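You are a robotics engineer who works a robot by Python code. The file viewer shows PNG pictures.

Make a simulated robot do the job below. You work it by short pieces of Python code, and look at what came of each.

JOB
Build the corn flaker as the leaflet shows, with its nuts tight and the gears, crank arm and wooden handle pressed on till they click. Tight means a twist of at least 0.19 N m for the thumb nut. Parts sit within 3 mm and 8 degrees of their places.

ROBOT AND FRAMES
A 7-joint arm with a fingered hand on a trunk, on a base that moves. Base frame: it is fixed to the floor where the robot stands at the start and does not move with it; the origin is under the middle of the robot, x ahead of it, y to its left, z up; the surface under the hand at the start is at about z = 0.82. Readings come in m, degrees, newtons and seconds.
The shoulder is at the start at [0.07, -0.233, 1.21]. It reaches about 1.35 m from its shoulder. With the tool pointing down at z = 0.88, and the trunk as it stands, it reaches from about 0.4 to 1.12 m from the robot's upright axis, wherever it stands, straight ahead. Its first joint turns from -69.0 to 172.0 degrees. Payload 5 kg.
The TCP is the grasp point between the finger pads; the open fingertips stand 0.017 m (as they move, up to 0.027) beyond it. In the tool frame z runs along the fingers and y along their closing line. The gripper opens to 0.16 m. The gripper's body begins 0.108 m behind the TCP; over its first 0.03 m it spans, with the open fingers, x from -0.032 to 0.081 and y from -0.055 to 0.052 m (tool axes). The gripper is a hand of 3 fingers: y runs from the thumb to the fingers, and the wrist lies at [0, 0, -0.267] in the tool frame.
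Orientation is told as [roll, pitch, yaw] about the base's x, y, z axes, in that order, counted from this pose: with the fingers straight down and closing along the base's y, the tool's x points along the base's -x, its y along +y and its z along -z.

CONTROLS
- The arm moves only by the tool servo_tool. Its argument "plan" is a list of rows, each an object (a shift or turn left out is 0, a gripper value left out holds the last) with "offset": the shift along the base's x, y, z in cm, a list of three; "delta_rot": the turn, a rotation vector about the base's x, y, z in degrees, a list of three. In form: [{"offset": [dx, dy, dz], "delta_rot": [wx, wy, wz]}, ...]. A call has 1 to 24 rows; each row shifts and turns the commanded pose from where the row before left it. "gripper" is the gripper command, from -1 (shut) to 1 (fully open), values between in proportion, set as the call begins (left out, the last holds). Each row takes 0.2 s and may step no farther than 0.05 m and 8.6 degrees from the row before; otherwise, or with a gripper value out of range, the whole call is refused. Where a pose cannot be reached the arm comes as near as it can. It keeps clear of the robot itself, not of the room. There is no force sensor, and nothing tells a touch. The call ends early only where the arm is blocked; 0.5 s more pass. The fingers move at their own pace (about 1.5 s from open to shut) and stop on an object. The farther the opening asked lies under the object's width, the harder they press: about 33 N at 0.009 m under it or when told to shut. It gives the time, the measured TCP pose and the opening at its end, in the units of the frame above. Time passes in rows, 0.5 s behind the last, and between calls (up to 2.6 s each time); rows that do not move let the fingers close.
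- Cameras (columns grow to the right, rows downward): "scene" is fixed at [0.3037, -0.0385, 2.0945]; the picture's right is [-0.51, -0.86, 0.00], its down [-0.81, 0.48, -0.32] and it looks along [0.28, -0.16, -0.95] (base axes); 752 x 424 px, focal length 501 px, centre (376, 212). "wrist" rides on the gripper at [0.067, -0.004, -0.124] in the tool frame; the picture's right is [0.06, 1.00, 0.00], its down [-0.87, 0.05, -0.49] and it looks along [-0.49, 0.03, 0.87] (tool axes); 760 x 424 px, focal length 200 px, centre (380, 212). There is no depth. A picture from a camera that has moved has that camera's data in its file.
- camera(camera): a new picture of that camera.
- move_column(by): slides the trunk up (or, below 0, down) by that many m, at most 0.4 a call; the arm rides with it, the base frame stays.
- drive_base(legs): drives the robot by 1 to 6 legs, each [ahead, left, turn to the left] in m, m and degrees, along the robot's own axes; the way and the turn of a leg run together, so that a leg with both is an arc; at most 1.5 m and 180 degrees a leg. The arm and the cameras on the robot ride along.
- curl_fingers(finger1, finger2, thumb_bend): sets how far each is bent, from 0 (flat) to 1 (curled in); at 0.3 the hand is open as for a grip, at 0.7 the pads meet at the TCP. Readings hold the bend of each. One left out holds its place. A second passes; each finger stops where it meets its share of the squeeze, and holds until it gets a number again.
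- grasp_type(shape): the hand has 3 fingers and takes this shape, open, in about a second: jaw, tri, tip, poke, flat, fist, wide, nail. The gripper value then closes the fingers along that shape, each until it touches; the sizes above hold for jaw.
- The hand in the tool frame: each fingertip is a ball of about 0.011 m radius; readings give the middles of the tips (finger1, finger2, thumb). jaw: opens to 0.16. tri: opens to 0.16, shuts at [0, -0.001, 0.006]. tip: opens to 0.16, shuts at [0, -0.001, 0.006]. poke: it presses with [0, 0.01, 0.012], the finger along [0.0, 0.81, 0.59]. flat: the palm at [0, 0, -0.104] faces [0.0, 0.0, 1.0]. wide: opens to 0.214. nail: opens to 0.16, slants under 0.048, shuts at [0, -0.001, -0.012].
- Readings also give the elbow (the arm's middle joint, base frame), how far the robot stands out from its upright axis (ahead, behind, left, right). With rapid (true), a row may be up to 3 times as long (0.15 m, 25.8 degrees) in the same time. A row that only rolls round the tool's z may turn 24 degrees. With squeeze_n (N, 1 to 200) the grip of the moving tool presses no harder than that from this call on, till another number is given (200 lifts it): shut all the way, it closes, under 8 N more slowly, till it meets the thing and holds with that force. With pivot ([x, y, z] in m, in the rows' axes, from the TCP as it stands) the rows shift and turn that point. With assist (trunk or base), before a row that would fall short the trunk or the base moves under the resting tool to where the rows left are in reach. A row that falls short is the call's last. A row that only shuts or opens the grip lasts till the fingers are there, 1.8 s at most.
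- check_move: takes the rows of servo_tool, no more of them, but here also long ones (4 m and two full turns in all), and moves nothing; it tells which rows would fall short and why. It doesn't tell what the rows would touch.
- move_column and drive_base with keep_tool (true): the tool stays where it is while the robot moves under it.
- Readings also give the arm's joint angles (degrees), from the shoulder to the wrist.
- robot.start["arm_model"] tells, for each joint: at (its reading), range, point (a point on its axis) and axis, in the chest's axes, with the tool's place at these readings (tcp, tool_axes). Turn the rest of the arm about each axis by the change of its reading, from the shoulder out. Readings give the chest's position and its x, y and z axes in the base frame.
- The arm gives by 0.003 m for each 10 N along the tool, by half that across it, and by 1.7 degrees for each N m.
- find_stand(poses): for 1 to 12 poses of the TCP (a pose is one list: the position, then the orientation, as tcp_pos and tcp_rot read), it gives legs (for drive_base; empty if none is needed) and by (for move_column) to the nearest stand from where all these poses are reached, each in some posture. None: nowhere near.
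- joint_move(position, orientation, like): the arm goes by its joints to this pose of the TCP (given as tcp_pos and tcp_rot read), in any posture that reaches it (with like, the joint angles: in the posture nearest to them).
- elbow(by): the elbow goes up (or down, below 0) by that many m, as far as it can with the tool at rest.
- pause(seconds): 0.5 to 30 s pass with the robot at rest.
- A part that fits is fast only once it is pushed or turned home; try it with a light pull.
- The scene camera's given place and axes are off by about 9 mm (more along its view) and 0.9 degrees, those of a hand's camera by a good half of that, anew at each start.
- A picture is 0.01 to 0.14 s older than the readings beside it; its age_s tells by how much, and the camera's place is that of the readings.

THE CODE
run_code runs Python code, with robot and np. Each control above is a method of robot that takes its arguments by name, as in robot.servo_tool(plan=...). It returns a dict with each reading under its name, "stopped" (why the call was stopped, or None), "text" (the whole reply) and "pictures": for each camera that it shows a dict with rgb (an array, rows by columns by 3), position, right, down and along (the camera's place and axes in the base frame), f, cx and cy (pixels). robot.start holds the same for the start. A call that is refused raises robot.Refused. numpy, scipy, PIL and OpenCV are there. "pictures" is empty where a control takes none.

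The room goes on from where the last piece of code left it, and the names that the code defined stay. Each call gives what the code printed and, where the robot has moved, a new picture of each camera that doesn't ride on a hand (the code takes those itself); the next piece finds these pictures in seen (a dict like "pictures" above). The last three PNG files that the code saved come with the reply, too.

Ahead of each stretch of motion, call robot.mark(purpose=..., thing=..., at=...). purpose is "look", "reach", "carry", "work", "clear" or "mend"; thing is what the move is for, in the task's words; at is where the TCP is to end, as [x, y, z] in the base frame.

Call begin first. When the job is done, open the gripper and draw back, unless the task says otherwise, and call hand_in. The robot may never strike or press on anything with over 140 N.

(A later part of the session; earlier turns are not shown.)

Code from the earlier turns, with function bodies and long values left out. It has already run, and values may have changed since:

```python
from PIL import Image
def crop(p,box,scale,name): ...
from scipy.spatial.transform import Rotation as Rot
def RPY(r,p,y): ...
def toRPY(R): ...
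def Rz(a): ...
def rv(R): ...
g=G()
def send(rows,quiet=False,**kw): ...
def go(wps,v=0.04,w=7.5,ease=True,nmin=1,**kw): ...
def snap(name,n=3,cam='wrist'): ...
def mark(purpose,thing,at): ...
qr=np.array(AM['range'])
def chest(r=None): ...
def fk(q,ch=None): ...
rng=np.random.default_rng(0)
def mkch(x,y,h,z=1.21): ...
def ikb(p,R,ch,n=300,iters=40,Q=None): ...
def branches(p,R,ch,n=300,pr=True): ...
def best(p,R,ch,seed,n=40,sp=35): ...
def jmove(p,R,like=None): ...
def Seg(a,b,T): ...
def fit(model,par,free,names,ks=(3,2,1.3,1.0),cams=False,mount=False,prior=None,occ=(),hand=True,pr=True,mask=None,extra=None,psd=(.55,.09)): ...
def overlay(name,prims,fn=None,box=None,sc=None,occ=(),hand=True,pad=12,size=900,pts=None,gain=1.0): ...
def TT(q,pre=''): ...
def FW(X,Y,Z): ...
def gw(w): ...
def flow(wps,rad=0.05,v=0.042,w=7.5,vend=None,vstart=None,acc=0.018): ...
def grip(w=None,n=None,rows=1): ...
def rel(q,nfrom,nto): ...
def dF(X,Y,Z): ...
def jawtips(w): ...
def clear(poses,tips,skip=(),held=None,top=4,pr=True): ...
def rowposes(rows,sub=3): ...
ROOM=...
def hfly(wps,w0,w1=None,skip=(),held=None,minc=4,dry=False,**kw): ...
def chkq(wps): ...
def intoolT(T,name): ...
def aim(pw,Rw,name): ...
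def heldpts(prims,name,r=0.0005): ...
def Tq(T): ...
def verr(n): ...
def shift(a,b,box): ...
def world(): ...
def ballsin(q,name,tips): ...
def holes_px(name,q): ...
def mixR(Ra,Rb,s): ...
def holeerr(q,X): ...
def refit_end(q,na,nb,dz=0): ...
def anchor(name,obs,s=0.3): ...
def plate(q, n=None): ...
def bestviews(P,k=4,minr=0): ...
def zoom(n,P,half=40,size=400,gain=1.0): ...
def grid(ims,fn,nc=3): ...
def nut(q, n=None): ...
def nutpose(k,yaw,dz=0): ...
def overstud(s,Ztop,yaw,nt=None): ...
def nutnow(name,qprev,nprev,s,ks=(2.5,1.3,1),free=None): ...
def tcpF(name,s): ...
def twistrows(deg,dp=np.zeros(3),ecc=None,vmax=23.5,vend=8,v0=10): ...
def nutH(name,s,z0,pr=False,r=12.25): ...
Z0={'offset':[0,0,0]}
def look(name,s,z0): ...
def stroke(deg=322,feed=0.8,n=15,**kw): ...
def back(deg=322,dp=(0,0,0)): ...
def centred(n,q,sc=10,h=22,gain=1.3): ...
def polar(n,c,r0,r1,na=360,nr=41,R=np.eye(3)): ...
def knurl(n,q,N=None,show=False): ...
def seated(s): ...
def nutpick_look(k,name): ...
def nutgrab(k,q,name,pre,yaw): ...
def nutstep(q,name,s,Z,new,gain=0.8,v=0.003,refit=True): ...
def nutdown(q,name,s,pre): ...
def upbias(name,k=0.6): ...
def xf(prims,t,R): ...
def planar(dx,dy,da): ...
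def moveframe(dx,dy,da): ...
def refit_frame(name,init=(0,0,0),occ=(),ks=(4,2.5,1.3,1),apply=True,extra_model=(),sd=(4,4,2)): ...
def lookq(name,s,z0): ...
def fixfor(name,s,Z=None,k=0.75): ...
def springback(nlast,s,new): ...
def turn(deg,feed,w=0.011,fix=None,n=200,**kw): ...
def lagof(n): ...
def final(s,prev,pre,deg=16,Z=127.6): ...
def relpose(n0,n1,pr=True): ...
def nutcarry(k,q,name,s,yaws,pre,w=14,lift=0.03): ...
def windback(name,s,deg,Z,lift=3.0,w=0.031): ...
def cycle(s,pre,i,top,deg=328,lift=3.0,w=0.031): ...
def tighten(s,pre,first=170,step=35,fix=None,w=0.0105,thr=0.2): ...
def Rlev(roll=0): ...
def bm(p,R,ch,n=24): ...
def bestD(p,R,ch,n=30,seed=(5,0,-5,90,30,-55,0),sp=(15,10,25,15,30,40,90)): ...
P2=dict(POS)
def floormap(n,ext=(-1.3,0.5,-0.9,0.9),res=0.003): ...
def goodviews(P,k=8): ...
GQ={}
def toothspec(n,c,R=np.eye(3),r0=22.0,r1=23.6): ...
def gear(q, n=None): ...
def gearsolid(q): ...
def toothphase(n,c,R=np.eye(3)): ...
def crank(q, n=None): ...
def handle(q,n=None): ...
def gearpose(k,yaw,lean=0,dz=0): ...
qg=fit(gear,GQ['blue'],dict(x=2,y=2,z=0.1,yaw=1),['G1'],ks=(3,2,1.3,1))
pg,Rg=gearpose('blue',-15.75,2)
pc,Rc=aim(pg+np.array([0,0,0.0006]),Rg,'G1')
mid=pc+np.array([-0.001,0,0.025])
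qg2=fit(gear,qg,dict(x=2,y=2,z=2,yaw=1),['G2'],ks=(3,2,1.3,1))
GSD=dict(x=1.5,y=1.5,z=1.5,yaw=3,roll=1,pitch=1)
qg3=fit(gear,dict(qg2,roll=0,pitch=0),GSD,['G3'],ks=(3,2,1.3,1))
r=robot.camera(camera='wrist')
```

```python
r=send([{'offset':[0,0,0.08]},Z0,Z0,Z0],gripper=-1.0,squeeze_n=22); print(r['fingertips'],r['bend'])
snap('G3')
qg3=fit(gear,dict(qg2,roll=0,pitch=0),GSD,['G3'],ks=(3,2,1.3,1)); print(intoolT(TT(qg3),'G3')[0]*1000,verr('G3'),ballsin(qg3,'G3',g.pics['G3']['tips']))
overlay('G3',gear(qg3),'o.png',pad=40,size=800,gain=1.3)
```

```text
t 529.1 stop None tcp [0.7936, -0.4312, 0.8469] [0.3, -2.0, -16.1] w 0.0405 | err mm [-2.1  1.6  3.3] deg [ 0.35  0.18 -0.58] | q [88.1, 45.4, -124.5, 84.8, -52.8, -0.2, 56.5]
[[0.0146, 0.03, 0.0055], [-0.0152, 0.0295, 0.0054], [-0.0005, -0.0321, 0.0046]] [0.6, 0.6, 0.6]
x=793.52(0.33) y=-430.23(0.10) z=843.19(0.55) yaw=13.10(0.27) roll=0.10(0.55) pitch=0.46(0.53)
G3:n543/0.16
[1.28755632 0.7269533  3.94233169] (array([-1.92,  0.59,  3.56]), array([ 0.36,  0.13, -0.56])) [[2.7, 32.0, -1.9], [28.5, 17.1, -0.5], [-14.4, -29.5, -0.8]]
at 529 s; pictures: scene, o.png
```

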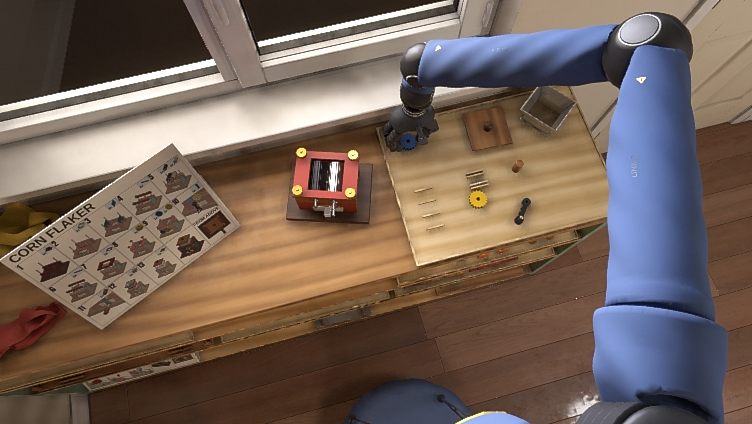

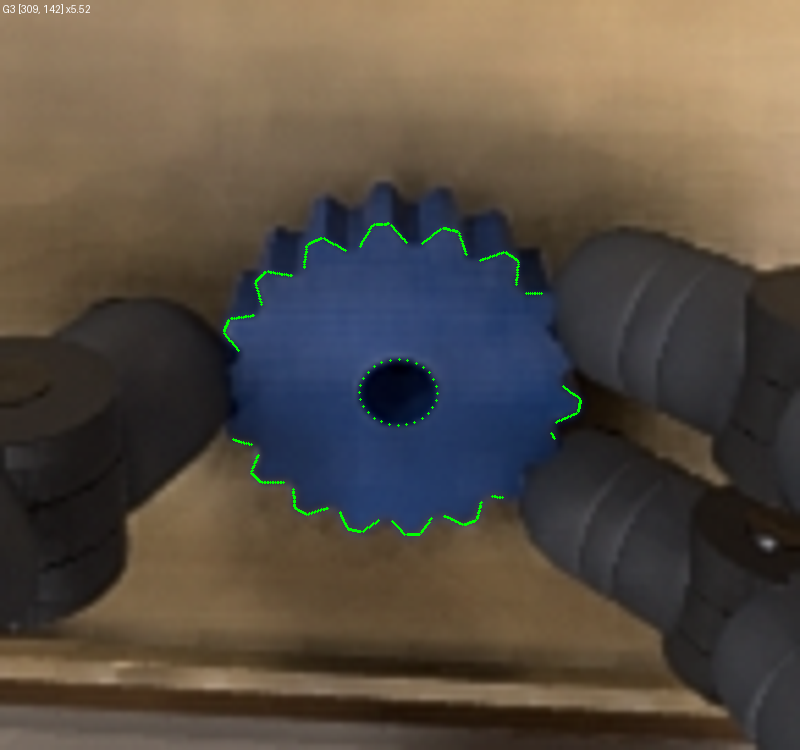

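```python
mark('carry','blue gear',FW(-80,23,79))
del ROOM['blue']
go([(g.p+np.array([-0.001,0,0.008]),None),(g.p+np.array([-0.008,0.002,0.03]),None)],v=0.008)
snap('G4'); qg4=fit(gear,rel(qg3,'G3','G4'),GSD,['G4'],ks=(2,1.3,1))
def ingrip(q,n):
    t,R=intoolT(TT(q),n); a=-R[:,2]; return (t*1000).round(2),'axis',np.degrees(a[:2]).round(2)
print(ingrip(qg3,'G3'),ingrip(qg4,'G4'))
overlay('G4',gear(qg4),'o.png',pad=40,size=700,gain=1.3)
```

```text
t 530.8 stop None tcp [0.7869, -0.4295, 0.8749] [0.0, -2.1, -16.0] w 0.0366 | err mm [-0.8  1.3  1.3] deg [ 0.03  0.17 -0.49] | q [88.6, 47.6, -121.0, 87.8, -56.8, -2.0, 56.5]
x=786.59(0.38) y=-428.84(0.12) z=870.84(0.64) yaw=13.15(0.25) roll=0.06(0.62) pitch=2.22(0.56)
G4:n486/0.18
(array([1.29, 0.73, 3.94]), 'axis', array([ 2.49, -0.46])) (array([0.86, 1.23, 4.55]), 'axis', array([ 4.1, -1. ]))
at 531 s; pictures: scene, o.png
```

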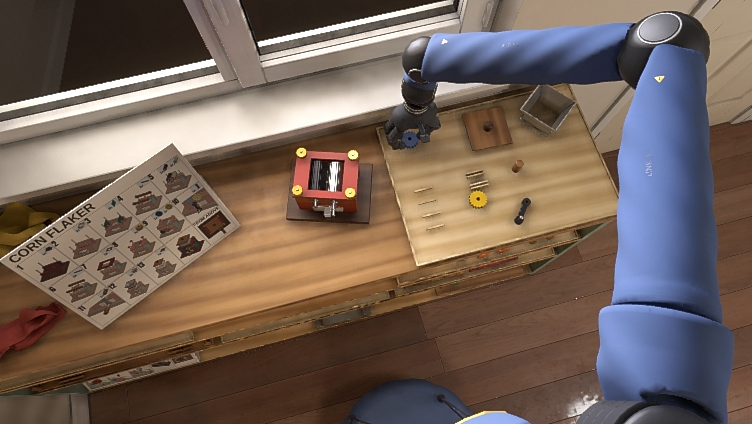

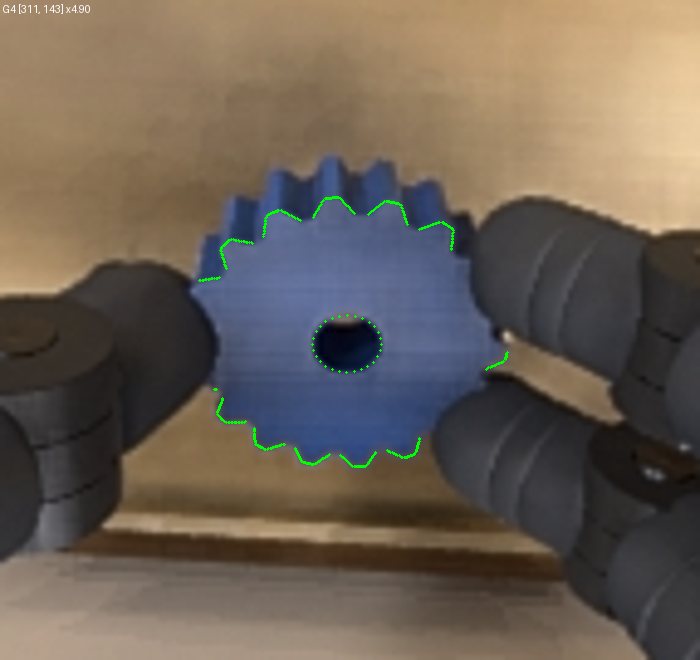

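```python
print(g.pics['G4']['tips']*1000,ballsin(qg4,'G4',g.pics['G4']['tips']))
r=robot.pause(seconds=1.0); g.last=r; print(r['grip_width'],r['fingertips'])
snap('G5'); qg5=fit(gear,rel(qg4,'G4','G5'),GSD,['G5'],ks=(2,1.3,1)); print(ingrip(qg5,'G5'))
print(shift(g.pics['G4']['rgb'],g.pics['G5']['rgb'],(360,170,405,225)),shift(g.pics['G4']['rgb'],g.pics['G5']['rgb'],(402,178,435,215)))
```

```text
[[ 15.1  27.7   6.4]
 [-14.8  27.    6.8]
 [  0.3 -29.    4.1]] [[0.6, 30.0, -2.4], [26.3, 14.8, -0.7], [-14.3, -26.7, -0.0]]
0.0366 [[0.0151, 0.0277, 0.0064], [-0.0148, 0.027, 0.0068], [0.0003, -0.029, 0.0041]]
x=785.62(0.37) y=-427.95(0.12) z=870.72(0.63) yaw=13.16(0.25) roll=0.05(0.60) pitch=2.72(0.54)
G5:n483/0.18
(array([0.99, 1.22, 4.33]), 'axis', array([ 4.48, -1.29]))
(0.997, array([-0.024, -0.056], dtype=float32)) (0.999, array([-0.014, -0.011], dtype=float32))
at 532 s; pictures: scene
```

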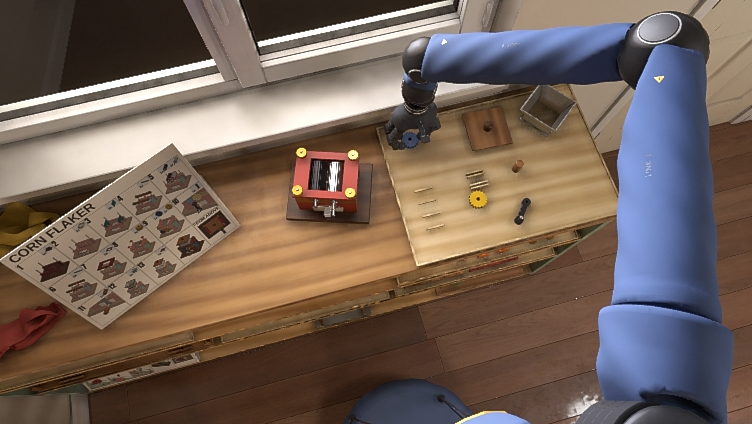

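```python
ST=(-0.165,0.015,-11)
def simjoint(q0,q1,ch,n=21,held=None,tips=None):
    ps=[];els=[]
    for s_ in np.linspace(0,1,n):
        p,R,pts,_=fk(np.array(q0)*(1-s_)+np.array(q1)*s_,ch); ps.append((p,R)); els.append(pts[[3,5]])
    return ps,np.array(els)
p1=np.array([0.745,-0.40,1.04]); R1=RPY(0,-10,-16)
m,q0=best(p1,R1,chest(),g.last['joint angles'],n=40,sp=8); print(m,q0.round(0))
ch=mkch(*ST,1.54)
print('after drive',fk(q0,ch)[0])
for X_,Z_ in ((-200,200),(-220,150),(-180,120)):
    pe=FW(X_,23,Z_); m,qe_,el=bestD(pe,Rlev(90),ch,n=70); print(pe.round(3),m,qe_.round(0))
    ps,els=simjoint(q0,qe_,ch); print(np.array([p for p,R in ps])[::2].round(2).tolist()); print('elbow/wrist z min',els[:,:,2].min(0).round(2))
    clear(ps,jawtips(0.037),held=heldpts(gearsolid(qg5),'G5'))
```

```text
21.8594905002507 [ 105.   54. -125.  108.  -62.   -8.   68.]
after drive [ 0.4863733  -0.51385568  1.08975374]
[ 0.625 -0.042  1.042] 11.14812328558018 [  9. -12. -49.  84.  73.  -2.  -9.]
[[0.49, -0.51, 1.09], [0.56, -0.36, 1.06], [0.61, -0.18, 1.04], [0.64, -0.02, 1.06], [0.65, 0.12, 1.11], [0.67, 0.2, 1.18], [0.69, 0.23, 1.24], [0.71, 0.2, 1.27], [0.72, 0.13, 1.24], [0.7, 0.04, 1.16], [0.63, -0.04, 1.04]]
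elbow/wrist z min [1.01 1.04]
clear: [(np.float64(81.4), 'nFR', np.int64(4), [-18, -13, 19]), (np.float64(84.7), 'frame', np.int64(4), [-18, -13, 19]), (np.float64(90.7), 'plate', np.int64(4), [-14, -17, 18]), (np.float64(103.5), 'UF', np.int64(4), [-14, -17, 18])]
[ 0.609 -0.031  0.992] 10.421651599254957 [  8. -12. -50.  79.  74.   0.  -3.]
[[0.49, -0.51, 1.09], [0.57, -0.36, 1.05], [0.62, -0.19, 1.04], [0.65, -0.03, 1.05], [0.66, 0.11, 1.09], [0.68, 0.19, 1.15], [0.7, 0.22, 1.2], [0.72, 0.19, 1.22], [0.73, 0.13, 1.19], [0.7, 0.04, 1.11], [0.61, -0.03, 0.99]]
elbow/wrist z min [1.01 0.99]
clear: [(np.float64(73.6), 'nFR', np.int64(4), [-18, -13, 19]), (np.float64(77.0), 'frame', np.int64(4), [-20, -8, 19]), (np.float64(77.7), 'leaflet', np.int64(17), [0, -30, 5]), (np.float64(82.7), 'plate', np.int64(4), [-14, -17, 18])]
[ 0.642 -0.053  0.962] 11.627091463566414 [ 11. -11. -48.  73.  72.  -1.   2.]
[[0.49, -0.51, 1.09], [0.57, -0.37, 1.06], [0.63, -0.2, 1.05], [0.67, -0.05, 1.06], [0.7, 0.08, 1.1], [0.72, 0.16, 1.15], [0.75, 0.19, 1.19], [0.77, 0.16, 1.2], [0.77, 0.1, 1.17], [0.74, 0.02, 1.08], [0.64, -0.05, 0.96]]
elbow/wrist z min [1.01 0.96]
clear: [(np.float64(36.6), 'leaflet', np.int64(16), [0, -30, 5]), (np.float64(60.2), 'table', np.int64(20), [0, -61, -56]), (np.float64(71.9), 'nFR', np.int64(4), [-14, -17, 18]), (np.float64(73.0), 'frame', np.int64(4), [-18, -13, 19])]
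at 532 s; pictures: none, as the robot has not moved
```

```python
res=[]
for p1,R1 in [(np.array([0.755,-0.40,1.03]),RPY(0,-10,-16)),(np.array([0.77,-0.40,1.03]),RPY(0,-30,-16)),(np.array([0.78,-0.36,1.04]),RPY(0,-45,-16))]:
    m,q0=best(p1,R1,chest(),g.last['joint angles'],n=40,sp=8); ps0=fk(q0,ch)[0]; print(m,q0.round(0),ps0.round(2))
    for pe in ([0.58,-0.33,1.08],[0.58,-0.2,1.08],[0.56,-0.15,1.06],[0.55,-0.45,1.08]):
        for pit,roll in ((-90,90),(-60,45),(-45,0)):
            Re=RPY(0,pit,-30)@Rz(-roll if pit!=-90 else 0) if pit!=-90 else Rlev(90)
            m,qe_,el=bestD(np.array(pe),Re,ch,n=40)
            if qe_ is None: continue
            ps,els=simjoint(q0,qe_,ch); P=np.array([p for p,R in ps]); a=P[0];bb=P[-1]; tt=np.clip((P-a)@(bb-a)/((bb-a)@(bb-a)),0,1); dev=np.linalg.norm(P-a-tt[:,None]*(bb-a),axis=1).max()
            c=clear(ps,jawtips(0.037),pr=False)[0]
            print('   ',pe,pit,'m%.0f'%m,qe_.round(0),'dev %.2f zmin %.2f len %.2f'%(dev,P[:,2].min(),np.linalg.norm(np.diff(P,axis=0),axis=1).sum()),c[:2])
```

```text
22.23200934155041 [ 104.   53. -124.  106.  -62.   -8.   67.] [ 0.5  -0.52  1.08]
    [0.58, -0.33, 1.08] -90 m28 [  1.   6. -31. 107.  56. -14.  -9.] dev 0.48 zmin 1.04 len 1.32 (np.float64(108.2), 'nFR')
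    [0.58, -0.33, 1.08] -60 m19 [   6.   -4.  -20.  116.   62.  -51. -170.] dev 0.55 zmin 1.07 len 1.48 (np.float64(116.0), 'frame')
    [0.58, -0.33, 1.08] -45 m23 [ 23.  31. -38. 118.   0. -92. -30.] dev 0.19 zmin 1.06 len 0.62 (np.float64(109.1), 'nFR')
    [0.58, -0.2, 1.08] -90 m20 [  2.  -1. -40. 104.  64.  -8. -14.] dev 0.43 zmin 1.04 len 1.33 (np.float64(102.6), 'nFR')
    [0.58, -0.2, 1.08] -60 m14 [  48.   31.  -74.  116.  -34. -101.  -14.] dev 0.08 zmin 1.04 len 0.40 (np.float64(83.6), 'nFR')
    [0.58, -0.2, 1.08] -45 m15 [  35.   28.  -58.  116.    3. -100.  -18.] dev 0.11 zmin 1.06 len 0.54 (np.float64(95.5), 'frame')
    [0.56, -0.15, 1.06] -90 m18 [ -0.  -5. -41. 102.  65.  -3. -15.] dev 0.42 zmin 1.03 len 1.35 (np.float64(104.7), 'nFR')
    [0.56, -0.15, 1.06] -60 m6 [  36.   21.  -60.  113.  -62. -109.    2.] dev 0.08 zmin 1.02 len 0.45 (np.float64(74.4), 'nFR')
    [0.56, -0.15, 1.06] -45 m13 [  38.   26.  -66.  116.    2. -102.  -10.] dev 0.11 zmin 1.05 len 0.53 (np.float64(83.9), 'nFR')
    [0.55, -0.45, 1.08] -90 m33 [ -1.  17. -25. 110.  51. -19.   1.] dev 0.52 zmin 1.05 len 1.25 (np.float64(106.0), 'nFR')
    [0.55, -0.45, 1.08] -60 m25 [  18.   41.  -47.  119.   55.  -70. -117.] dev 0.30 zmin 1.06 len 0.75 (np.float64(111.6), 'nFR')
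    [0.55, -0.45, 1.08] -45 m26 [ 14.  27. -28. 118.  55. -86. -94.] dev 0.39 zmin 1.07 len 0.97 (np.float64(131.4), 'frame')
27.798052224835303 [  97.   58. -119.  115.  -56.  -34.   67.] [ 0.51 -0.52  1.08]
    [0.58, -0.33, 1.08] -90 m28 [  1.   6. -30. 107.  56. -14.  -9.] dev 0.43 zmin 1.06 len 1.19 (np.float64(108.1), 'nFR')
    [0.58, -0.33, 1.08] -60 m25 [ 51.  43. -74. 117. -47. -90.  -0.] dev 0.03 zmin 1.07 len 0.22 (np.float64(154.6), 'nFR')
    [0.58, -0.33, 1.08] -45 m23 [ 23.  31. -38. 118.  -0. -92. -30.] dev 0.15 zmin 1.08 len 0.49 (np.float64(141.4), 'frame')
    [0.58, -0.2, 1.08] -90 m21 [  2.  -2. -39. 104.  63.  -8. -15.] dev 0.38 zmin 1.05 len 1.21 (np.float64(108.3), 'nFR')
    [0.58, -0.2, 1.08] -60 m14 [  48.   31.  -75.  116.  -33. -101.  -14.] dev 0.06 zmin 1.07 len 0.36 (np.float64(109.9), 'nFR')
    [0.58, -0.2, 1.08] -45 m15 [  34.   27.  -58.  116.    1. -100.  -17.] dev 0.08 zmin 1.08 len 0.45 (np.float64(127.5), 'frame')
    [0.56, -0.15, 1.06] -90 m18 [  0.  -4. -42. 101.  66.  -4. -14.] dev 0.36 zmin 1.04 len 1.21 (np.float64(105.2), 'nFR')
    [0.56, -0.15, 1.06] -60 m9 [  45.   26.  -74.  115.  -40. -106.   -8.] dev 0.07 zmin 1.06 len 0.41 (np.float64(99.5), 'nFR')
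    [0.56, -0.15, 1.06] -45 m13 [  38.   26.  -66.  116.    1. -102.   -9.] dev 0.09 zmin 1.06 len 0.47 (np.float64(113.9), 'frame')
    [0.55, -0.45, 1.08] -90 m33 [ -3.  14. -21. 111.  47. -18.  -1.] dev 0.49 zmin 1.06 len 1.16 (np.float64(113.6), 'nFR')
    [0.55, -0.45, 1.08] -60 m25 [  17.   40.  -46.  119.   55.  -70. -118.] dev 0.25 zmin 1.07 len 0.61 (np.float64(137.9), 'nFR')
    [0.55, -0.45, 1.08] -45 m26 [ 13.  21.  -4. 118. -55. -86.  -7.] dev 0.28 zmin 1.08 len 0.65 (np.float64(163.1), 'frame')
23.93539989109587 [  85.   58. -108.  120.  -54.  -56.   66.] [ 0.53 -0.48  1.09]
    [0.58, -0.33, 1.08] -90 m27 [  2.   8. -32. 107.  57. -15.  -8.] dev 0.38 zmin 1.06 len 1.01 (np.float64(112.0), 'nFR')
    [0.58, -0.33, 1.08] -60 m20 [   6.   -3.  -21.  116.   63.  -51. -169.] dev 0.41 zmin 1.08 len 1.08 (np.float64(147.2), 'nFR')
    [0.58, -0.33, 1.08] -45 m23 [ 23.  31. -38. 118.  -0. -92. -30.] dev 0.11 zmin 1.08 len 0.37 (np.float64(152.2), 'nFR')
    [0.58, -0.2, 1.08] -90 m20 [  1.  -3. -38. 104.  61.  -7. -15.] dev 0.35 zmin 1.05 len 1.09 (np.float64(113.8), 'nFR')
    [0.58, -0.2, 1.08] -60 m14 [  46.   31.  -72.  116.  -38. -101.  -12.] dev 0.04 zmin 1.08 len 0.30 (np.float64(122.2), 'nFR')
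    [0.58, -0.2, 1.08] -45 m15 [  33.   26.  -55.  116.   -4. -100.  -14.] dev 0.07 zmin 1.08 len 0.36 (np.float64(131.3), 'nFR')
    [0.56, -0.15, 1.06] -90 m18 [ -1.  -5. -41. 102.  64.  -3. -15.] dev 0.33 zmin 1.04 len 1.09 (np.float64(110.8), 'nFR')
    [0.56, -0.15, 1.06] -60 m6 [  35.   21.  -60.  113.  -64. -109.    2.] dev 0.04 zmin 1.06 len 0.35 (np.float64(116.3), 'nFR')
    [0.56, -0.15, 1.06] -45 m12 [  33.   23.  -58.  116.  -13. -103.   -2.] dev 0.07 zmin 1.06 len 0.39 (np.float64(127.5), 'nFR')
    [0.55, -0.45, 1.08] -90 m33 [ -1.  17. -25. 110.  51. -19.   1.] dev 0.42 zmin 1.07 len 0.96 (np.float64(118.8), 'nFR')
    [0.55, -0.45, 1.08] -60 m25 [  17.   40.  -46.  119.   55.  -70. -118.] dev 0.20 zmin 1.08 len 0.46 (np.float64(148.7), 'nFR')
    [0.55, -0.45, 1.08] -45 m26 [ 15.  27. -28. 118.  57. -86. -96.] dev 0.27 zmin 1.08 len 0.62 (np.float64(174.3), 'nFR')
at 532 s; pictures: none, as the robot has not moved
```

```python
p1=np.array([0.775,-0.35,1.04]); R1=RPY(0,-45,-16)
hfly([(np.array([0.755,-0.405,0.97]),RPY(0,-15,-16)),(p1,R1)],0.037,held=heldpts(gearsolid(qg5),'G5'),rad=0.05,w=6.5)
r=robot.drive_base(legs=[[ST[0],ST[1],ST[2]]]); g.last=r; print(r['text'])
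```

```text
clear: [(np.float64(20.0), 'sill', np.int64(0), [-15, 52, -66]), (np.float64(31.1), 'trayfloor', np.int64(0), [-16, 17, 19]), (np.float64(35.9), 'table', np.int64(0), [-16, 17, 19]), (np.float64(47.1), 'rim', np.int64(0), [15, 29, 6])]
t 534.1 stop None tcp [0.7732, -0.3465, 1.0417] [0.4, -44.6, -16.5] w 0.0363 | err mm [-1.8  3.5  1.7] deg [ 0.38  0.3  -0.22] | q [94.7, 53.0, -120.6, 121.7, -54.9, -55.3, 75.5]
clock: 536.0
tcp_pos: [0.5289, -0.4572, 1.0429]
tcp_rot: [0.4, -44.7, -27.4]
grip_width: 0.0363
shape: jaw
bend: [0.61, 0.62, 0.61]
fingertips: [[0.0151, 0.0277, 0.0064], [-0.0148, 0.027, 0.0068], [0.0003, -0.029, 0.0041]]
joint angles: [94.8, 53.1, -120.6, 121.8, -54.9, -55.4, 75.5]
elbow: [0.1365, -0.7015, 1.5095]
trunk travel left (down, up): [-0.887, 0.053]
robot x, y, heading: [-0.1642, 0.0301, -11.0]
stands out: [0.81, 0.28, 0.28, 0.763]
chest position: [-0.1594, 0.0236, 1.4971]
chest axes: [[0.9817, -0.1904, -0.003], [0.1904, 0.9817, 0.0048], [0.002, -0.0052, 1.0]]
at 536 s; pictures: scene
```

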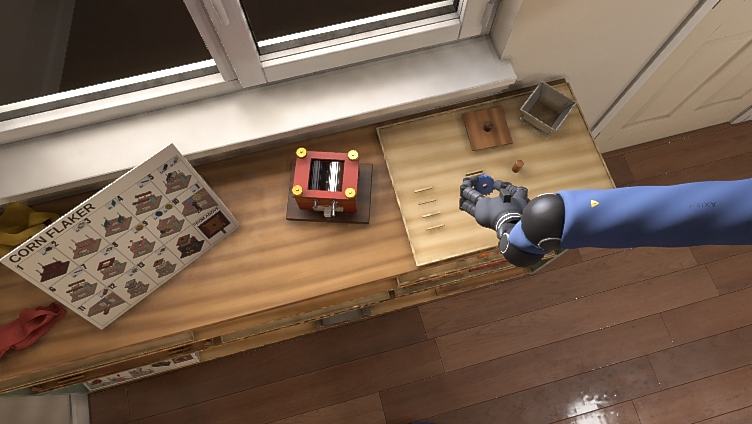

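```python
r=robot.move_column(by=0.045); g.last=r; print(r['tcp_pos'],r['chest position'],r['trunk travel left (down, up)'])
pe=np.array([0.58,-0.27,1.07]); Re=RPY(0,-48,-30)
ch=chest(); 
Q,pts=ikb(pe,Re,ch,Q=np.array([22,24,-42,117,8,-92,-28])+rng.normal(0,4,(30,7)),iters=25); mg=np.minimum(Q-qr[:,0],qr[:,1]-Q)[:,:6].min(1); ql=Q[np.argmin(np.abs(Q[:,4]-12))]; print(ql.round(0),pts[0,3])
ps,els=simjoint(r['joint angles'],ql,ch); print(np.array([p for p,R in ps])[::3].round(2).tolist()); clear(ps,jawtips(0.037),held=heldpts(gearsolid(qg5),'G5'))
jmove(pe,Re,like=ql); print(g.last['elbow'],g.last['chest position'])
```

```text
[0.5317, -0.4574, 1.0883] [-0.1575, 0.0217, 1.5412] [-0.932, 0.008]
[ 36.  37. -62. 118.  12. -94. -22.] [ 0.08198857 -0.56497172  1.15927556]
[[0.53, -0.45, 1.09], [0.57, -0.37, 1.09], [0.6, -0.3, 1.1], [0.61, -0.25, 1.11], [0.62, -0.23, 1.12], [0.62, -0.23, 1.11], [0.6, -0.25, 1.09]]
clear: [(np.float64(126.3), 'nFR', np.int64(19), [15, 29, 6]), (np.float64(129.6), 'frame', np.int64(18), [15, 29, 6]), (np.float64(134.2), 'plate', np.int64(20), [15, 29, 6]), (np.float64(145.7), 'UF', np.int64(20), [15, 29, 6])]
Traceback (most recent call last):
  File "code201", line 6, in <module>
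    jmove(pe,Re,like=ql); print(g.last['elbow'],g.last['chest position'])
    ~~~~~^^^^^^^^^^^^^^^
  File "code10", line 9, in jmove
    r=robot.joint_move(position=[float(x) for x in p],orientation=[float(x) for x in toRPY(R)],**kw); g.last=r; g.p=np.array(p,float); g.R=R; show(r); return r
Refused: it found no way there; nothing moved
at 537 s; pictures: scene
```

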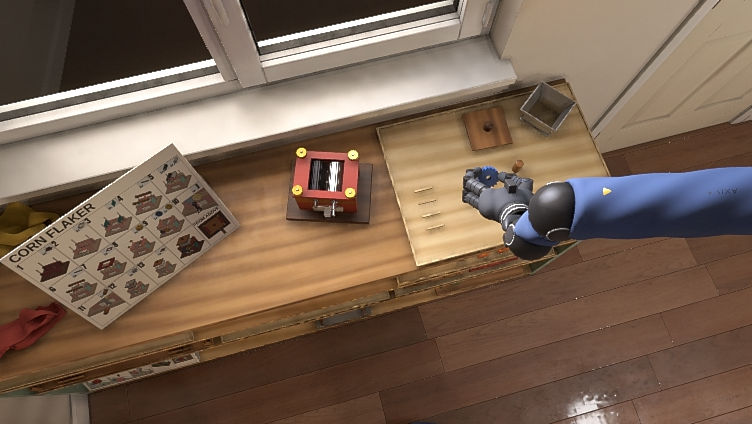

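```python
def rebase(b0,b1,dz=0):
    R=Rz(b1[2]-b0[2]); g.p=R@(g.p-[b0[0],b0[1],0])+[b1[0],b1[1],dz]; g.R=R@g.R
rebase([-0.0017,0.0006,-0.1],g.last['robot x, y, heading'],0.045); print(g.p,toRPY(g.R),g.last['tcp_pos'],g.last['tcp_rot'])
def chkfull(wps):
    P=g.p;R=g.R;rows=[]
    for p,Rn in wps:
        p=P if p is None else np.array(p,float); Rn=R if Rn is None else Rn
        rows.append({'offset':[float(x) for x in (p-P)*100],'delta_rot':[float(x) for x in rv(Rn@R.T)]}); P=p;R=Rn
    return robot.check_move(plan=rows)['text']
print(chkfull([(pe,Re)]))
print(chkfull([(pe,Re),(FW(-200,23,130),Rlev(90)),(FW(-85,23,79),Rlev(90))]))
print(chkfull([(np.array([0.56,-0.4,1.08]),Rlev(90)),(FW(-200,23,130),Rlev(90)),(FW(-85,23,79),Rlev(90))]))
print(chkfull([(np.array([0.56,-0.4,1.08]),Rlev(180)),(FW(-200,23,130),Rlev(180)),(FW(-85,23,79),Rlev(180))]))
```

```text
[ 0.53354662 -0.45992898  1.085     ] [ 1.82881894e-13 -4.50000000e+01 -2.68000000e+01] [0.5317, -0.4574, 1.0883] [0.4, -44.6, -27.3]
every row is in reach
fingertips at the last pose, as now bent (base frame): [[0.585, -0.24, 1.058], [0.602, -0.251, 1.08], [0.564, -0.293, 1.07]]
would fall short: row 2, 3 (row 2: joint 5, 7 at its end (1 is at the shoulder); short by 0.179 m and 70.0 degrees; another posture of the arm reaches the last pose; with assist the robot looks for a place from which the rows are in reach)
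fingertips at the last pose, as now bent (base frame): [[0.73, -0.094, 0.952], [0.713, -0.119, 0.951], [0.72, -0.105, 0.895]]
would fall short: row 2 (row 2: the arm would meet the robot's body; short by 0.012 m and 0.0 degrees; another posture of the arm reaches the last pose; with assist the robot looks for a place from which the rows are in reach)
fingertips at the last pose, as now bent (base frame): [[0.73, -0.094, 0.952], [0.713, -0.119, 0.951], [0.72, -0.105, 0.895]]
would fall short: row 2 (row 2: joint 3, 6 at its end (1 is at the shoulder); short by 0.236 m and 1.0 degrees; another posture of the arm reaches the last pose; with assist the robot looks for a place from which the rows are in reach)
fingertips at the last pose, as now bent (base frame): [[0.737, -0.083, 0.909], [0.737, -0.084, 0.939], [0.704, -0.129, 0.923]]
at 537 s; pictures: scene
```

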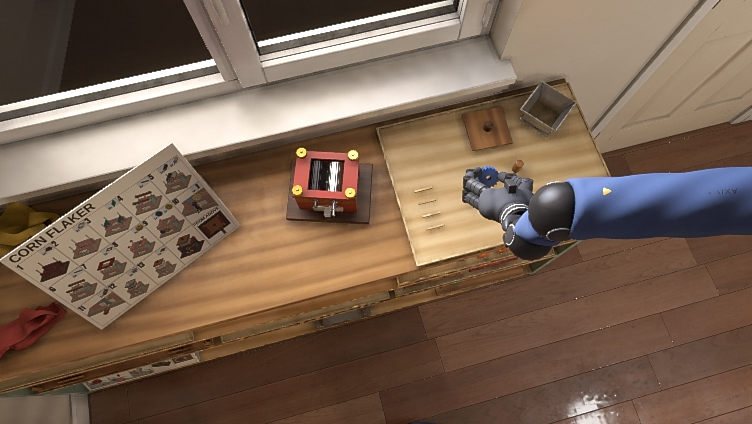

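```python
def c1(wps): return chkfull(wps).split('\n')[0]
A=(np.array([0.58,-0.4,1.06]),Rlev(90))
for X_,Z_ in ((-160,130),(-140,100),(-130,79),(-160,79),(-200,79)):
    print(X_,Z_,c1([A,(FW(X_,23,Z_),Rlev(90)),(FW(-80,23,79),Rlev(90))]))
B=[A,(FW(-140,23,100),Rlev(90)),(FW(-80,23,79),Rlev(90)),(FW(-130,23,79),Rlev(90))]
pgY,RgY=gearpose('yellow',-22)
print('Y',c1(B+[(np.array([0.60,-0.35,0.93]),RPY(0,-55,-25)),(pgY+[0,0,0.04],RPY(0,-8,-22)),(pgY,RgY)]))
print('Y2',c1(B+[(np.array([0.60,-0.35,0.93]),RPY(0,-55,-25)),(pgY+[0,0,0.04],RPY(0,-8,-22)),(pgY,RgY),(pgY+[0,0,0.04],RPY(0,-8,-22)),(np.array([0.60,-0.35,0.93]),RPY(0,-60,-25)),(FW(-130,-23,79),Rlev(90)),(FW(-80,-23,79),Rlev(90))]))
print('h',c1(B+[(FW(-190,-23,79),Rlev(0)),(FW(-190,-23,22),Rlev(0)),(FW(-135,-23,22),Rlev(0))]))
```

```text
-160 130 every row is in reach
-140 100 every row is in reach
-130 79 every row is in reach
-160 79 every row is in reach
-200 79 would fall short: row 2 (row 2: the arm would meet the robot's body; short by 0.012 m and 0.0 degrees; another posture of the arm reaches the last pose; with assist the robot looks for a place from which the rows are in reach)
Y every row is in reach
Y2 every row is in reach
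h every row is in reach
at 537 s; pictures: scene
```

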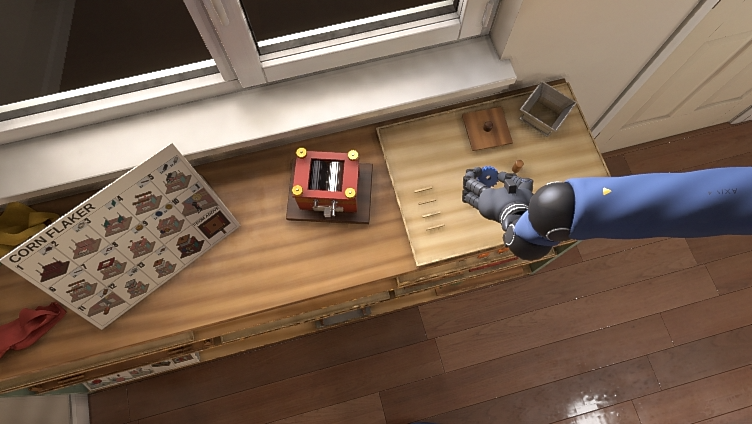

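```python
qgh=dict(qg5); HELD=heldpts(gearsolid(qgh),'G5')
Tg=intoolT(TT(qgh),'G5')   # gear in tool
def pose_for(Tin,X,Y,Z,Rnom):
    """tool pose that puts the held part's top-face centre at frame (X,Y,Z) with its -z axis along frame +X, near Rnom"""
    a=-(Rnom@Tin[1][:,2]); t=dF(1000,0,0); ax=np.cross(a,t); R=Rot.from_rotvec(ax/max(1e-9,np.linalg.norm(ax))*np.arcsin(np.linalg.norm(ax))).as_matrix()@Rnom
    return FW(X,Y,Z)-R@Tin[0],R
pp,Rp=pose_for(Tg,-128,23.1,79,Rlev(90)); print(pp,np.degrees(Rot.from_matrix(Rp@Rlev(90).T).magnitude()))
wps=[A,(FW(-155,-60,140),Rp),(FW(-148,15,88),Rp),(pp,Rp)]
rows=flow(wps,rad=[0.03,0.05,0.02,0],w=7.5,v=0.035,vend=0.006); print(len(rows))
clear(rowposes(rows),jawtips(0.037),held=HELD); print(chkq(wps))
n1=13
print(robot.check_move(plan=rows[:24])['text'].split('\n')[0])
```

```text
[ 0.6809743  -0.08050919  0.91947804] 4.667067863462657
26
clear: [(np.float64(16.7), 'table', np.int64(77), [0, -61, -56]), (np.float64(26.0), 'RS', np.int64(77), [-22, 2, 19]), (np.float64(43.1), 'RB', np.int64(77), [1, -23, 17]), (np.float64(46.9), 'drawer', np.int64(77), [0, -30, 5])]
would fall short: row 3, 4 (row 3: the arm would meet the robot's body; short by 0.033 m and 0.0 degrees; another posture of the arm reaches the last pose; with assist the robot looks for a place from which the rows are in reach)
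would fall short: row 24 (row 24: the arm would meet the robot's body; short by 0.017 m and 0.0 degrees; another posture of the arm reaches the last pose; with assist the robot looks for a place from which the rows are in reach)
at 537 s; pictures: scene
```

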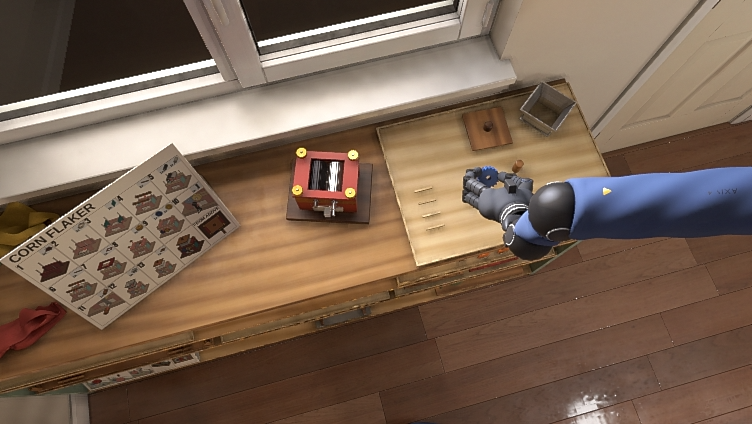

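```python
wps=[A,(FW(-150,-40,115),Rp)]
hfly(wps,0.037,held=HELD,rad=[0.04,0],w=7.5,v=0.035,vend=0.008)
print(g.last['elbow'],g.last['chest position'])
print(c1([(FW(-140,15,85),Rp),(pp,Rp),pose_for(Tg,-74,23.1,79,Rlev(90))]))
branches(pp,Rp,chest())
snap('G6')
Image.fromarray(np.clip(g.pics['G6']['rgb']*1.3,0,255).astype(np.uint8)).resize((1520,848)).save('o.png')
```

```text
clear: [(np.float64(37.5), 'RS', np.int64(70), [11, -21, 16]), (np.float64(45.2), 'nFR', np.int64(61), [23, -11, 15]), (np.float64(46.2), 'plate', np.int64(61), [16, -19, 16]), (np.float64(54.0), 'frame', np.int64(61), [25, -6, 15])]
t 543.2 stop None tcp [0.6264, -0.1178, 0.9584] [91.1, 0.5, -128.3] w 0.0361 | err mm [-5.   4.6  1.6] deg [ 0.47 -0.13  0.25] | q [11.9, -5.1, -50.9, 76.0, 78.0, -4.1, 4.1]
[0.012, -0.1603, 1.002] [-0.1572, 0.0301, 1.5402]
would fall short: row 1, 2 (row 1: the arm would meet the robot's body; short by 0.021 m and 0.0 degrees; another posture of the arm reaches the last pose; with assist the robot looks for a place from which the rows are in reach)
    m 10 [ 16. -13. -45.  60.  74.   2.  11.] elbow [ 0.06 -0.09  1.03]
    m  5 [  65.   -1. -132.   71.    4. -110.  134.] elbow [ 0.36 -0.26  1.28]
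at 543 s; pictures: scene, o.png
```

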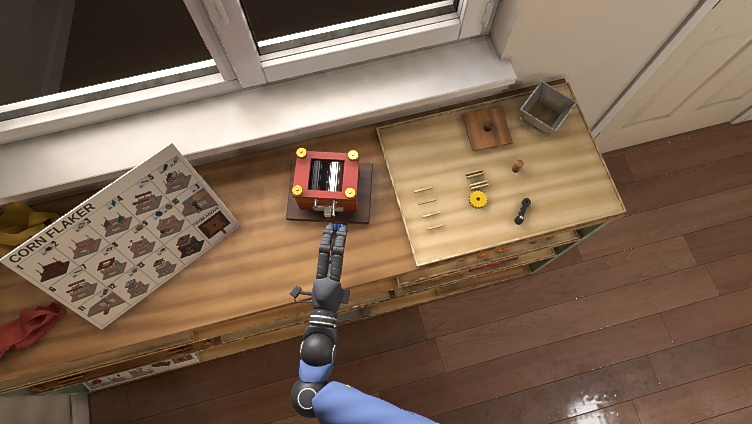

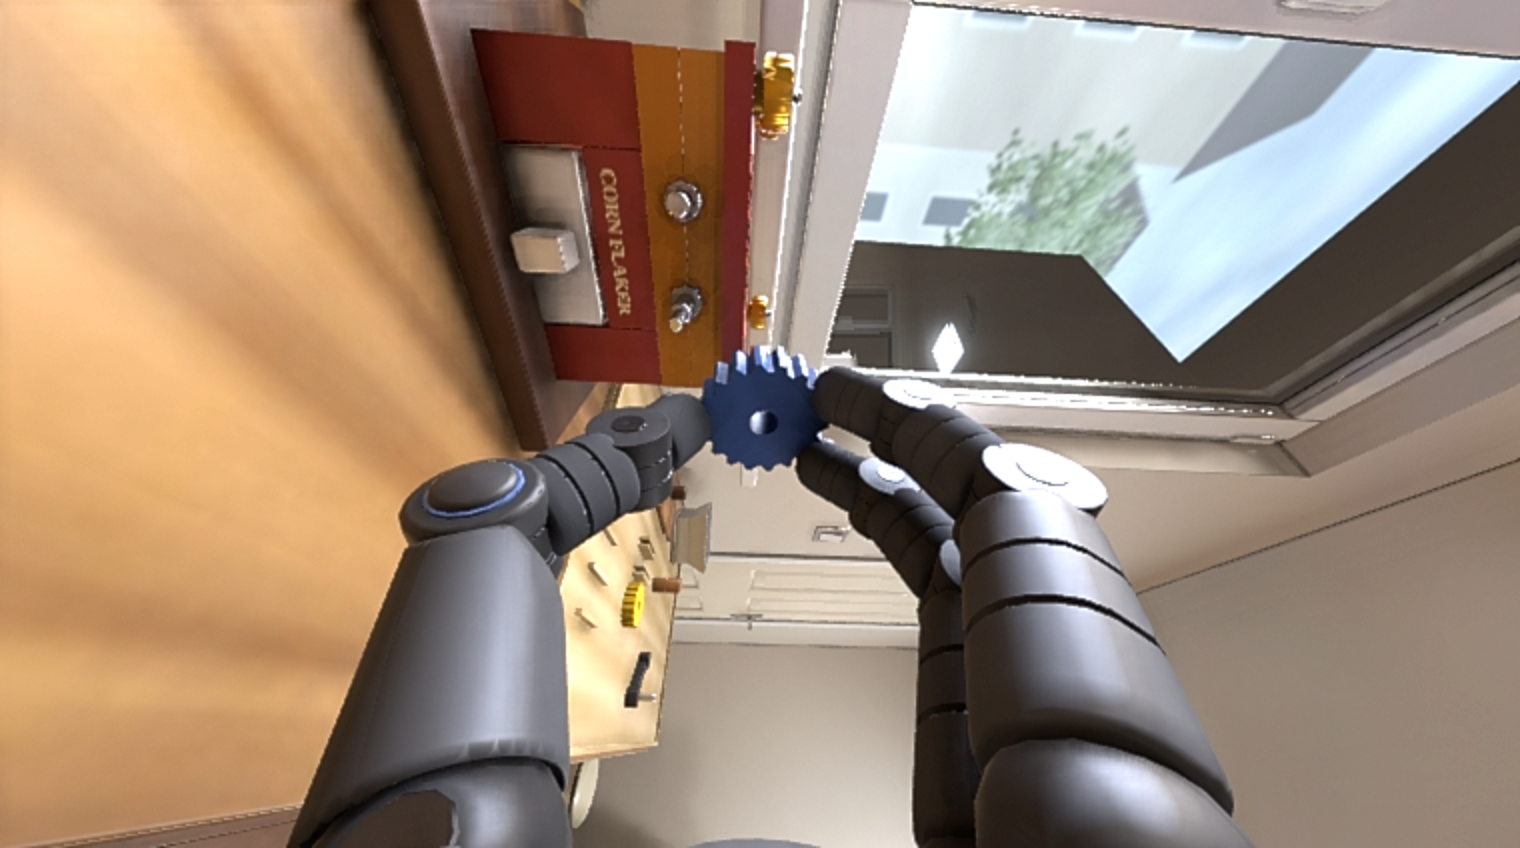

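```python
qg6=rel(qg5,'G5','G6'); g.dp.pop('G6',None)
fit(lambda q,n:world(),{'d':0},{'d':1},['G6'],ks=(6,4,2.5,1.3,1),cams=True,occ=gearsolid(qg6),psd=(3,0.5))
qg6=fit(gear,rel(qg5,'G5','G6'),GSD,['G6'],ks=(2,1.3,1)); print(ingrip(qg6,'G6'))
overlay('G6',world()+gear(qg6),'o.png',box=[200,0,440,250],size=1100,gain=1.5)
def elb(p,R,st,z=1.54,n=80):
    ch=mkch(*st,z); Q=np.clip(np.array((10,-5,-45,70,70,0,0))+rng.normal(0,1,(n,7))*(10,8,20,10,15,25,60),qr[:,0],qr[:,1])
    Q,pts=ikb(np.array(p,float),R,ch,Q=Q,iters=25)
    if not len(Q): return 0,None
    ok=(np.minimum(Q-qr[:,0],qr[:,1]-Q)[:,:6].min(1)>5)&(Q[:,0]<55)
    if not ok.any(): return 0,None
    r=np.hypot(*(pts[:,3,:2]-st[:2]).T)*ok; i=r.argmax(); return r[i],Q[i]
tests={'pp':(pp,Rp),'in':pose_for(Tg,-74,23.1,79,Rlev(90)),'ok160':(FW(-160,23,79),Rlev(90)),'bad200':(FW(-200,23,79),Rlev(90)),'h':(FW(-190,-23,22),Rlev(0))}
for st in [(-0.164,0.03,-11),(-0.15,0.10,-11),(-0.15,0.13,-11),(-0.16,0.10,0),(-0.14,0.10,-22),(-0.19,0.09,-11),(-0.12,0.12,-11)]:
    o={k:elb(p,R,np.array(st)) for k,(p,R) in tests.items()}; ch=mkch(*st,1.54)
    print(st,' '.join('%s r%.3f q2 %.0f'%(k,v[0],v[1][1] if v[1] is not None else -99) for k,v in o.items()),' | ',' '.join('%s %.0f'%(k,bestD(*P2[k],ch,n=40)[0]) for k in ('pY+','pC','pH+','top+')))
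```

```text
d=0.00(1.00)
G6:n1185/0.44
   G6 [-0.51  1.14 -1.31 -0.92 -0.92 -0.52]
x=631.72(0.38) y=-118.61(0.91) z=959.00(0.11) yaw=-121.43(0.70) roll=90.80(0.71) pitch=-29.11(0.31)
G6:n406/0.17
(array([2.29, 1.21, 4.68]), 'axis', array([ 7.82, -1.7 ]))
(-0.164, 0.03, -11) pp r0.284 q2 -11 in r0.336 q2 -10 ok160 r0.289 q2 -7 bad200 r0.242 q2 -9 h r0.265 q2 -5  |  pY+ 9 pC 11 pH+ 12 top+ 4
(-0.15, 0.1, -11) pp r0.312 q2 -3 in r0.360 q2 -2 ok160 r0.323 q2 1 bad200 r0.286 q2 -1 h r0.309 q2 3  |  pY+ 10 pC 12 pH+ 14 top+ 3
(-0.15, 0.13, -11) pp r0.329 q2 -1 in r0.386 q2 1 ok160 r0.346 q2 4 bad200 r0.311 q2 2 h r0.331 q2 5  |  pY+ 11 pC 13 pH+ 16 top+ 3
(-0.16, 0.1, 0) pp r0.323 q2 1 in r0.376 q2 4 ok160 r0.335 q2 5 bad200 r0.297 q2 3 h r0.312 q2 6  |  pY+ 8 pC 11 pH+ 12 top+ -1
(-0.14, 0.1, -22) pp r0.306 q2 -9 in r0.356 q2 -8 ok160 r0.316 q2 -4 bad200 r0.275 q2 -5 h r0.304 q2 -1  |  pY+ 12 pC 14 pH+ 19 top+ 6
(-0.19, 0.09, -11) pp r0.330 q2 -6 in r0.393 q2 -4 ok160 r0.345 q2 -1 bad200 r0.306 q2 -3 h r0.314 q2 0  |  pY+ 12 pC 14 pH+ 19 top+ 7
(-0.12, 0.12, -11) pp r0.308 q2 -1 in r0.361 q2 1 ok160 r0.318 q2 3 bad200 r0.291 q2 2 h r0.314 q2 6  |  pY+ 9 pC 12 pH+ 13 top+ 0
at 543 s; pictures: o.png
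```

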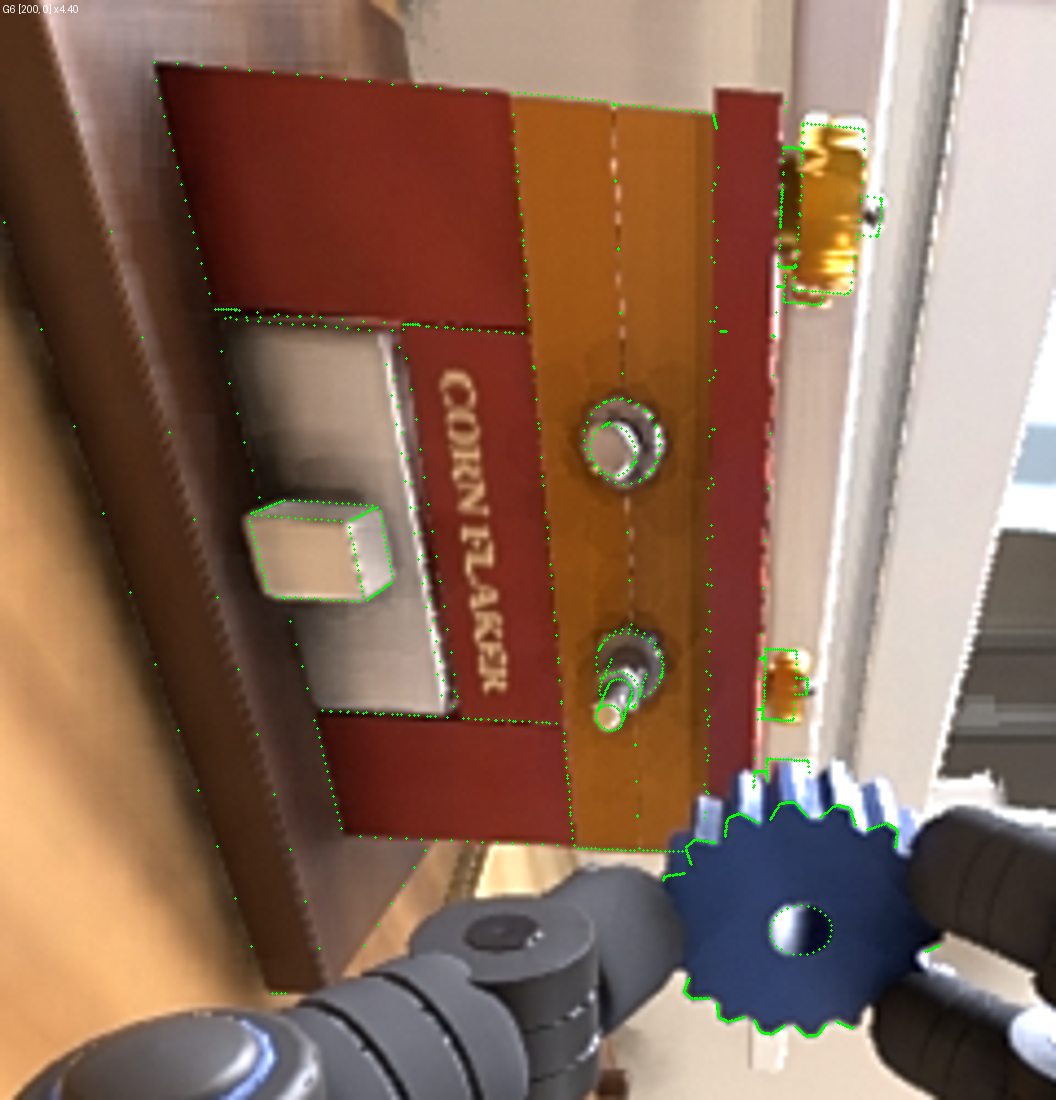

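```python
def gear2(q,n=None):
    P=gear(q); T=TT(q)
    for k in range(18):
        c,s=np.cos(np.radians(20*k)),np.sin(np.radians(20*k)); f=lambda r,t,z=0:[r*c-t*s,r*s+t*c,z]
        H=q['H']
        P+=[Seg(f(q['ro'],-q['wo'],-H),f(q['ro'],q['wo'],-H),T),Seg(f(q['ro'],-q['wo'],-H),f(q['ro']-1.2,-q['wo']-0.8,-H),T),Seg(f(q['ro'],q['wo'],-H),f(q['ro']-1.2,q['wo']+0.8,-H),T)]
    return P
def nudge(q,d):
    T=TT(q); q=dict(q); q.update(Tq((T[0]+T[1]@np.array(d[:3])/1000,T[1]@Rot.from_rotvec(np.radians(d[3:6])).as_matrix()))); return q
KD=['d0','d1','d2','d3','d4','d5']
def fit6(model,q,names,sd=(1.5,1.5,1.5,3,3,3),ks=(2,1.3,1),pr=False,**kw):
    r=fit(lambda p,n:model(nudge(q,[p[k] for k in KD])),{k:0.0 for k in KD},dict(zip(KD,sd)),names,ks=ks,pr=pr,**kw); return nudge(q,[r[k] for k in KD])
for k in GQ: GQ[k]['H']=13.3
ims=[]
for n,q in [('G3',qg3),('G4',qg4),('G5',qg5),('G6',qg6)]:
    q=fit6(gear2,dict(q,H=13.3),[n],pr=True); print(n,ingrip(q,n),g.pics[n]['tips'].round(4).tolist()); ims.append(overlay(n,gear2(q),box=[340,165,425,245],size=480,gain=1.5))
qg6=q
grid(ims,'o.png',4)
```

```text
d0=0.00(0.22) d1=-0.00(0.12) d2=0.01(0.41) d3=0.00(0.57) d4=0.11(0.51) d5=-0.06(0.28)
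G3:n831/0.18
G3 (array([1.28, 0.73, 3.94]), 'axis', array([ 2.6 , -0.51])) [[0.0146, 0.03, 0.0055], [-0.0152, 0.0295, 0.0054], [-0.0005, -0.0321, 0.0046]]
d0=-0.28(0.25) d1=0.13(0.13) d2=0.43(0.45) d3=-0.25(0.58) d4=0.81(0.48) d5=-0.03(0.24)
G4:n737/0.18
G4 (array([1.14, 1.22, 4.1 ]), 'axis', array([ 4.69, -1.61])) [[0.0151, 0.0277, 0.0064], [-0.0148, 0.027, 0.0068], [0.0003, -0.029, 0.0041]]
d0=-0.18(0.25) d1=0.08(0.13) d2=0.26(0.45) d3=-0.18(0.57) d4=0.39(0.49) d5=-0.02(0.25)
G5:n736/0.18
G5 (array([1.16, 1.21, 4.06]), 'axis', array([ 4.73, -1.63])) [[0.0151, 0.0277, 0.0064], [-0.0148, 0.027, 0.0068], [0.0003, -0.029, 0.0041]]
d0=-0.23(0.38) d1=0.12(0.17) d2=0.31(0.58) d3=-0.23(0.65) d4=0.54(0.55) d5=0.02(0.31)
G6:n634/0.21
G6 (array([2.51, 1.22, 4.33]), 'axis', array([ 8.17, -2.16])) [[0.0154, 0.0268, 0.0062], [-0.0145, 0.0248, 0.0053], [0.0003, -0.029, 0.0041]]
at 543 s; pictures: o.png
```

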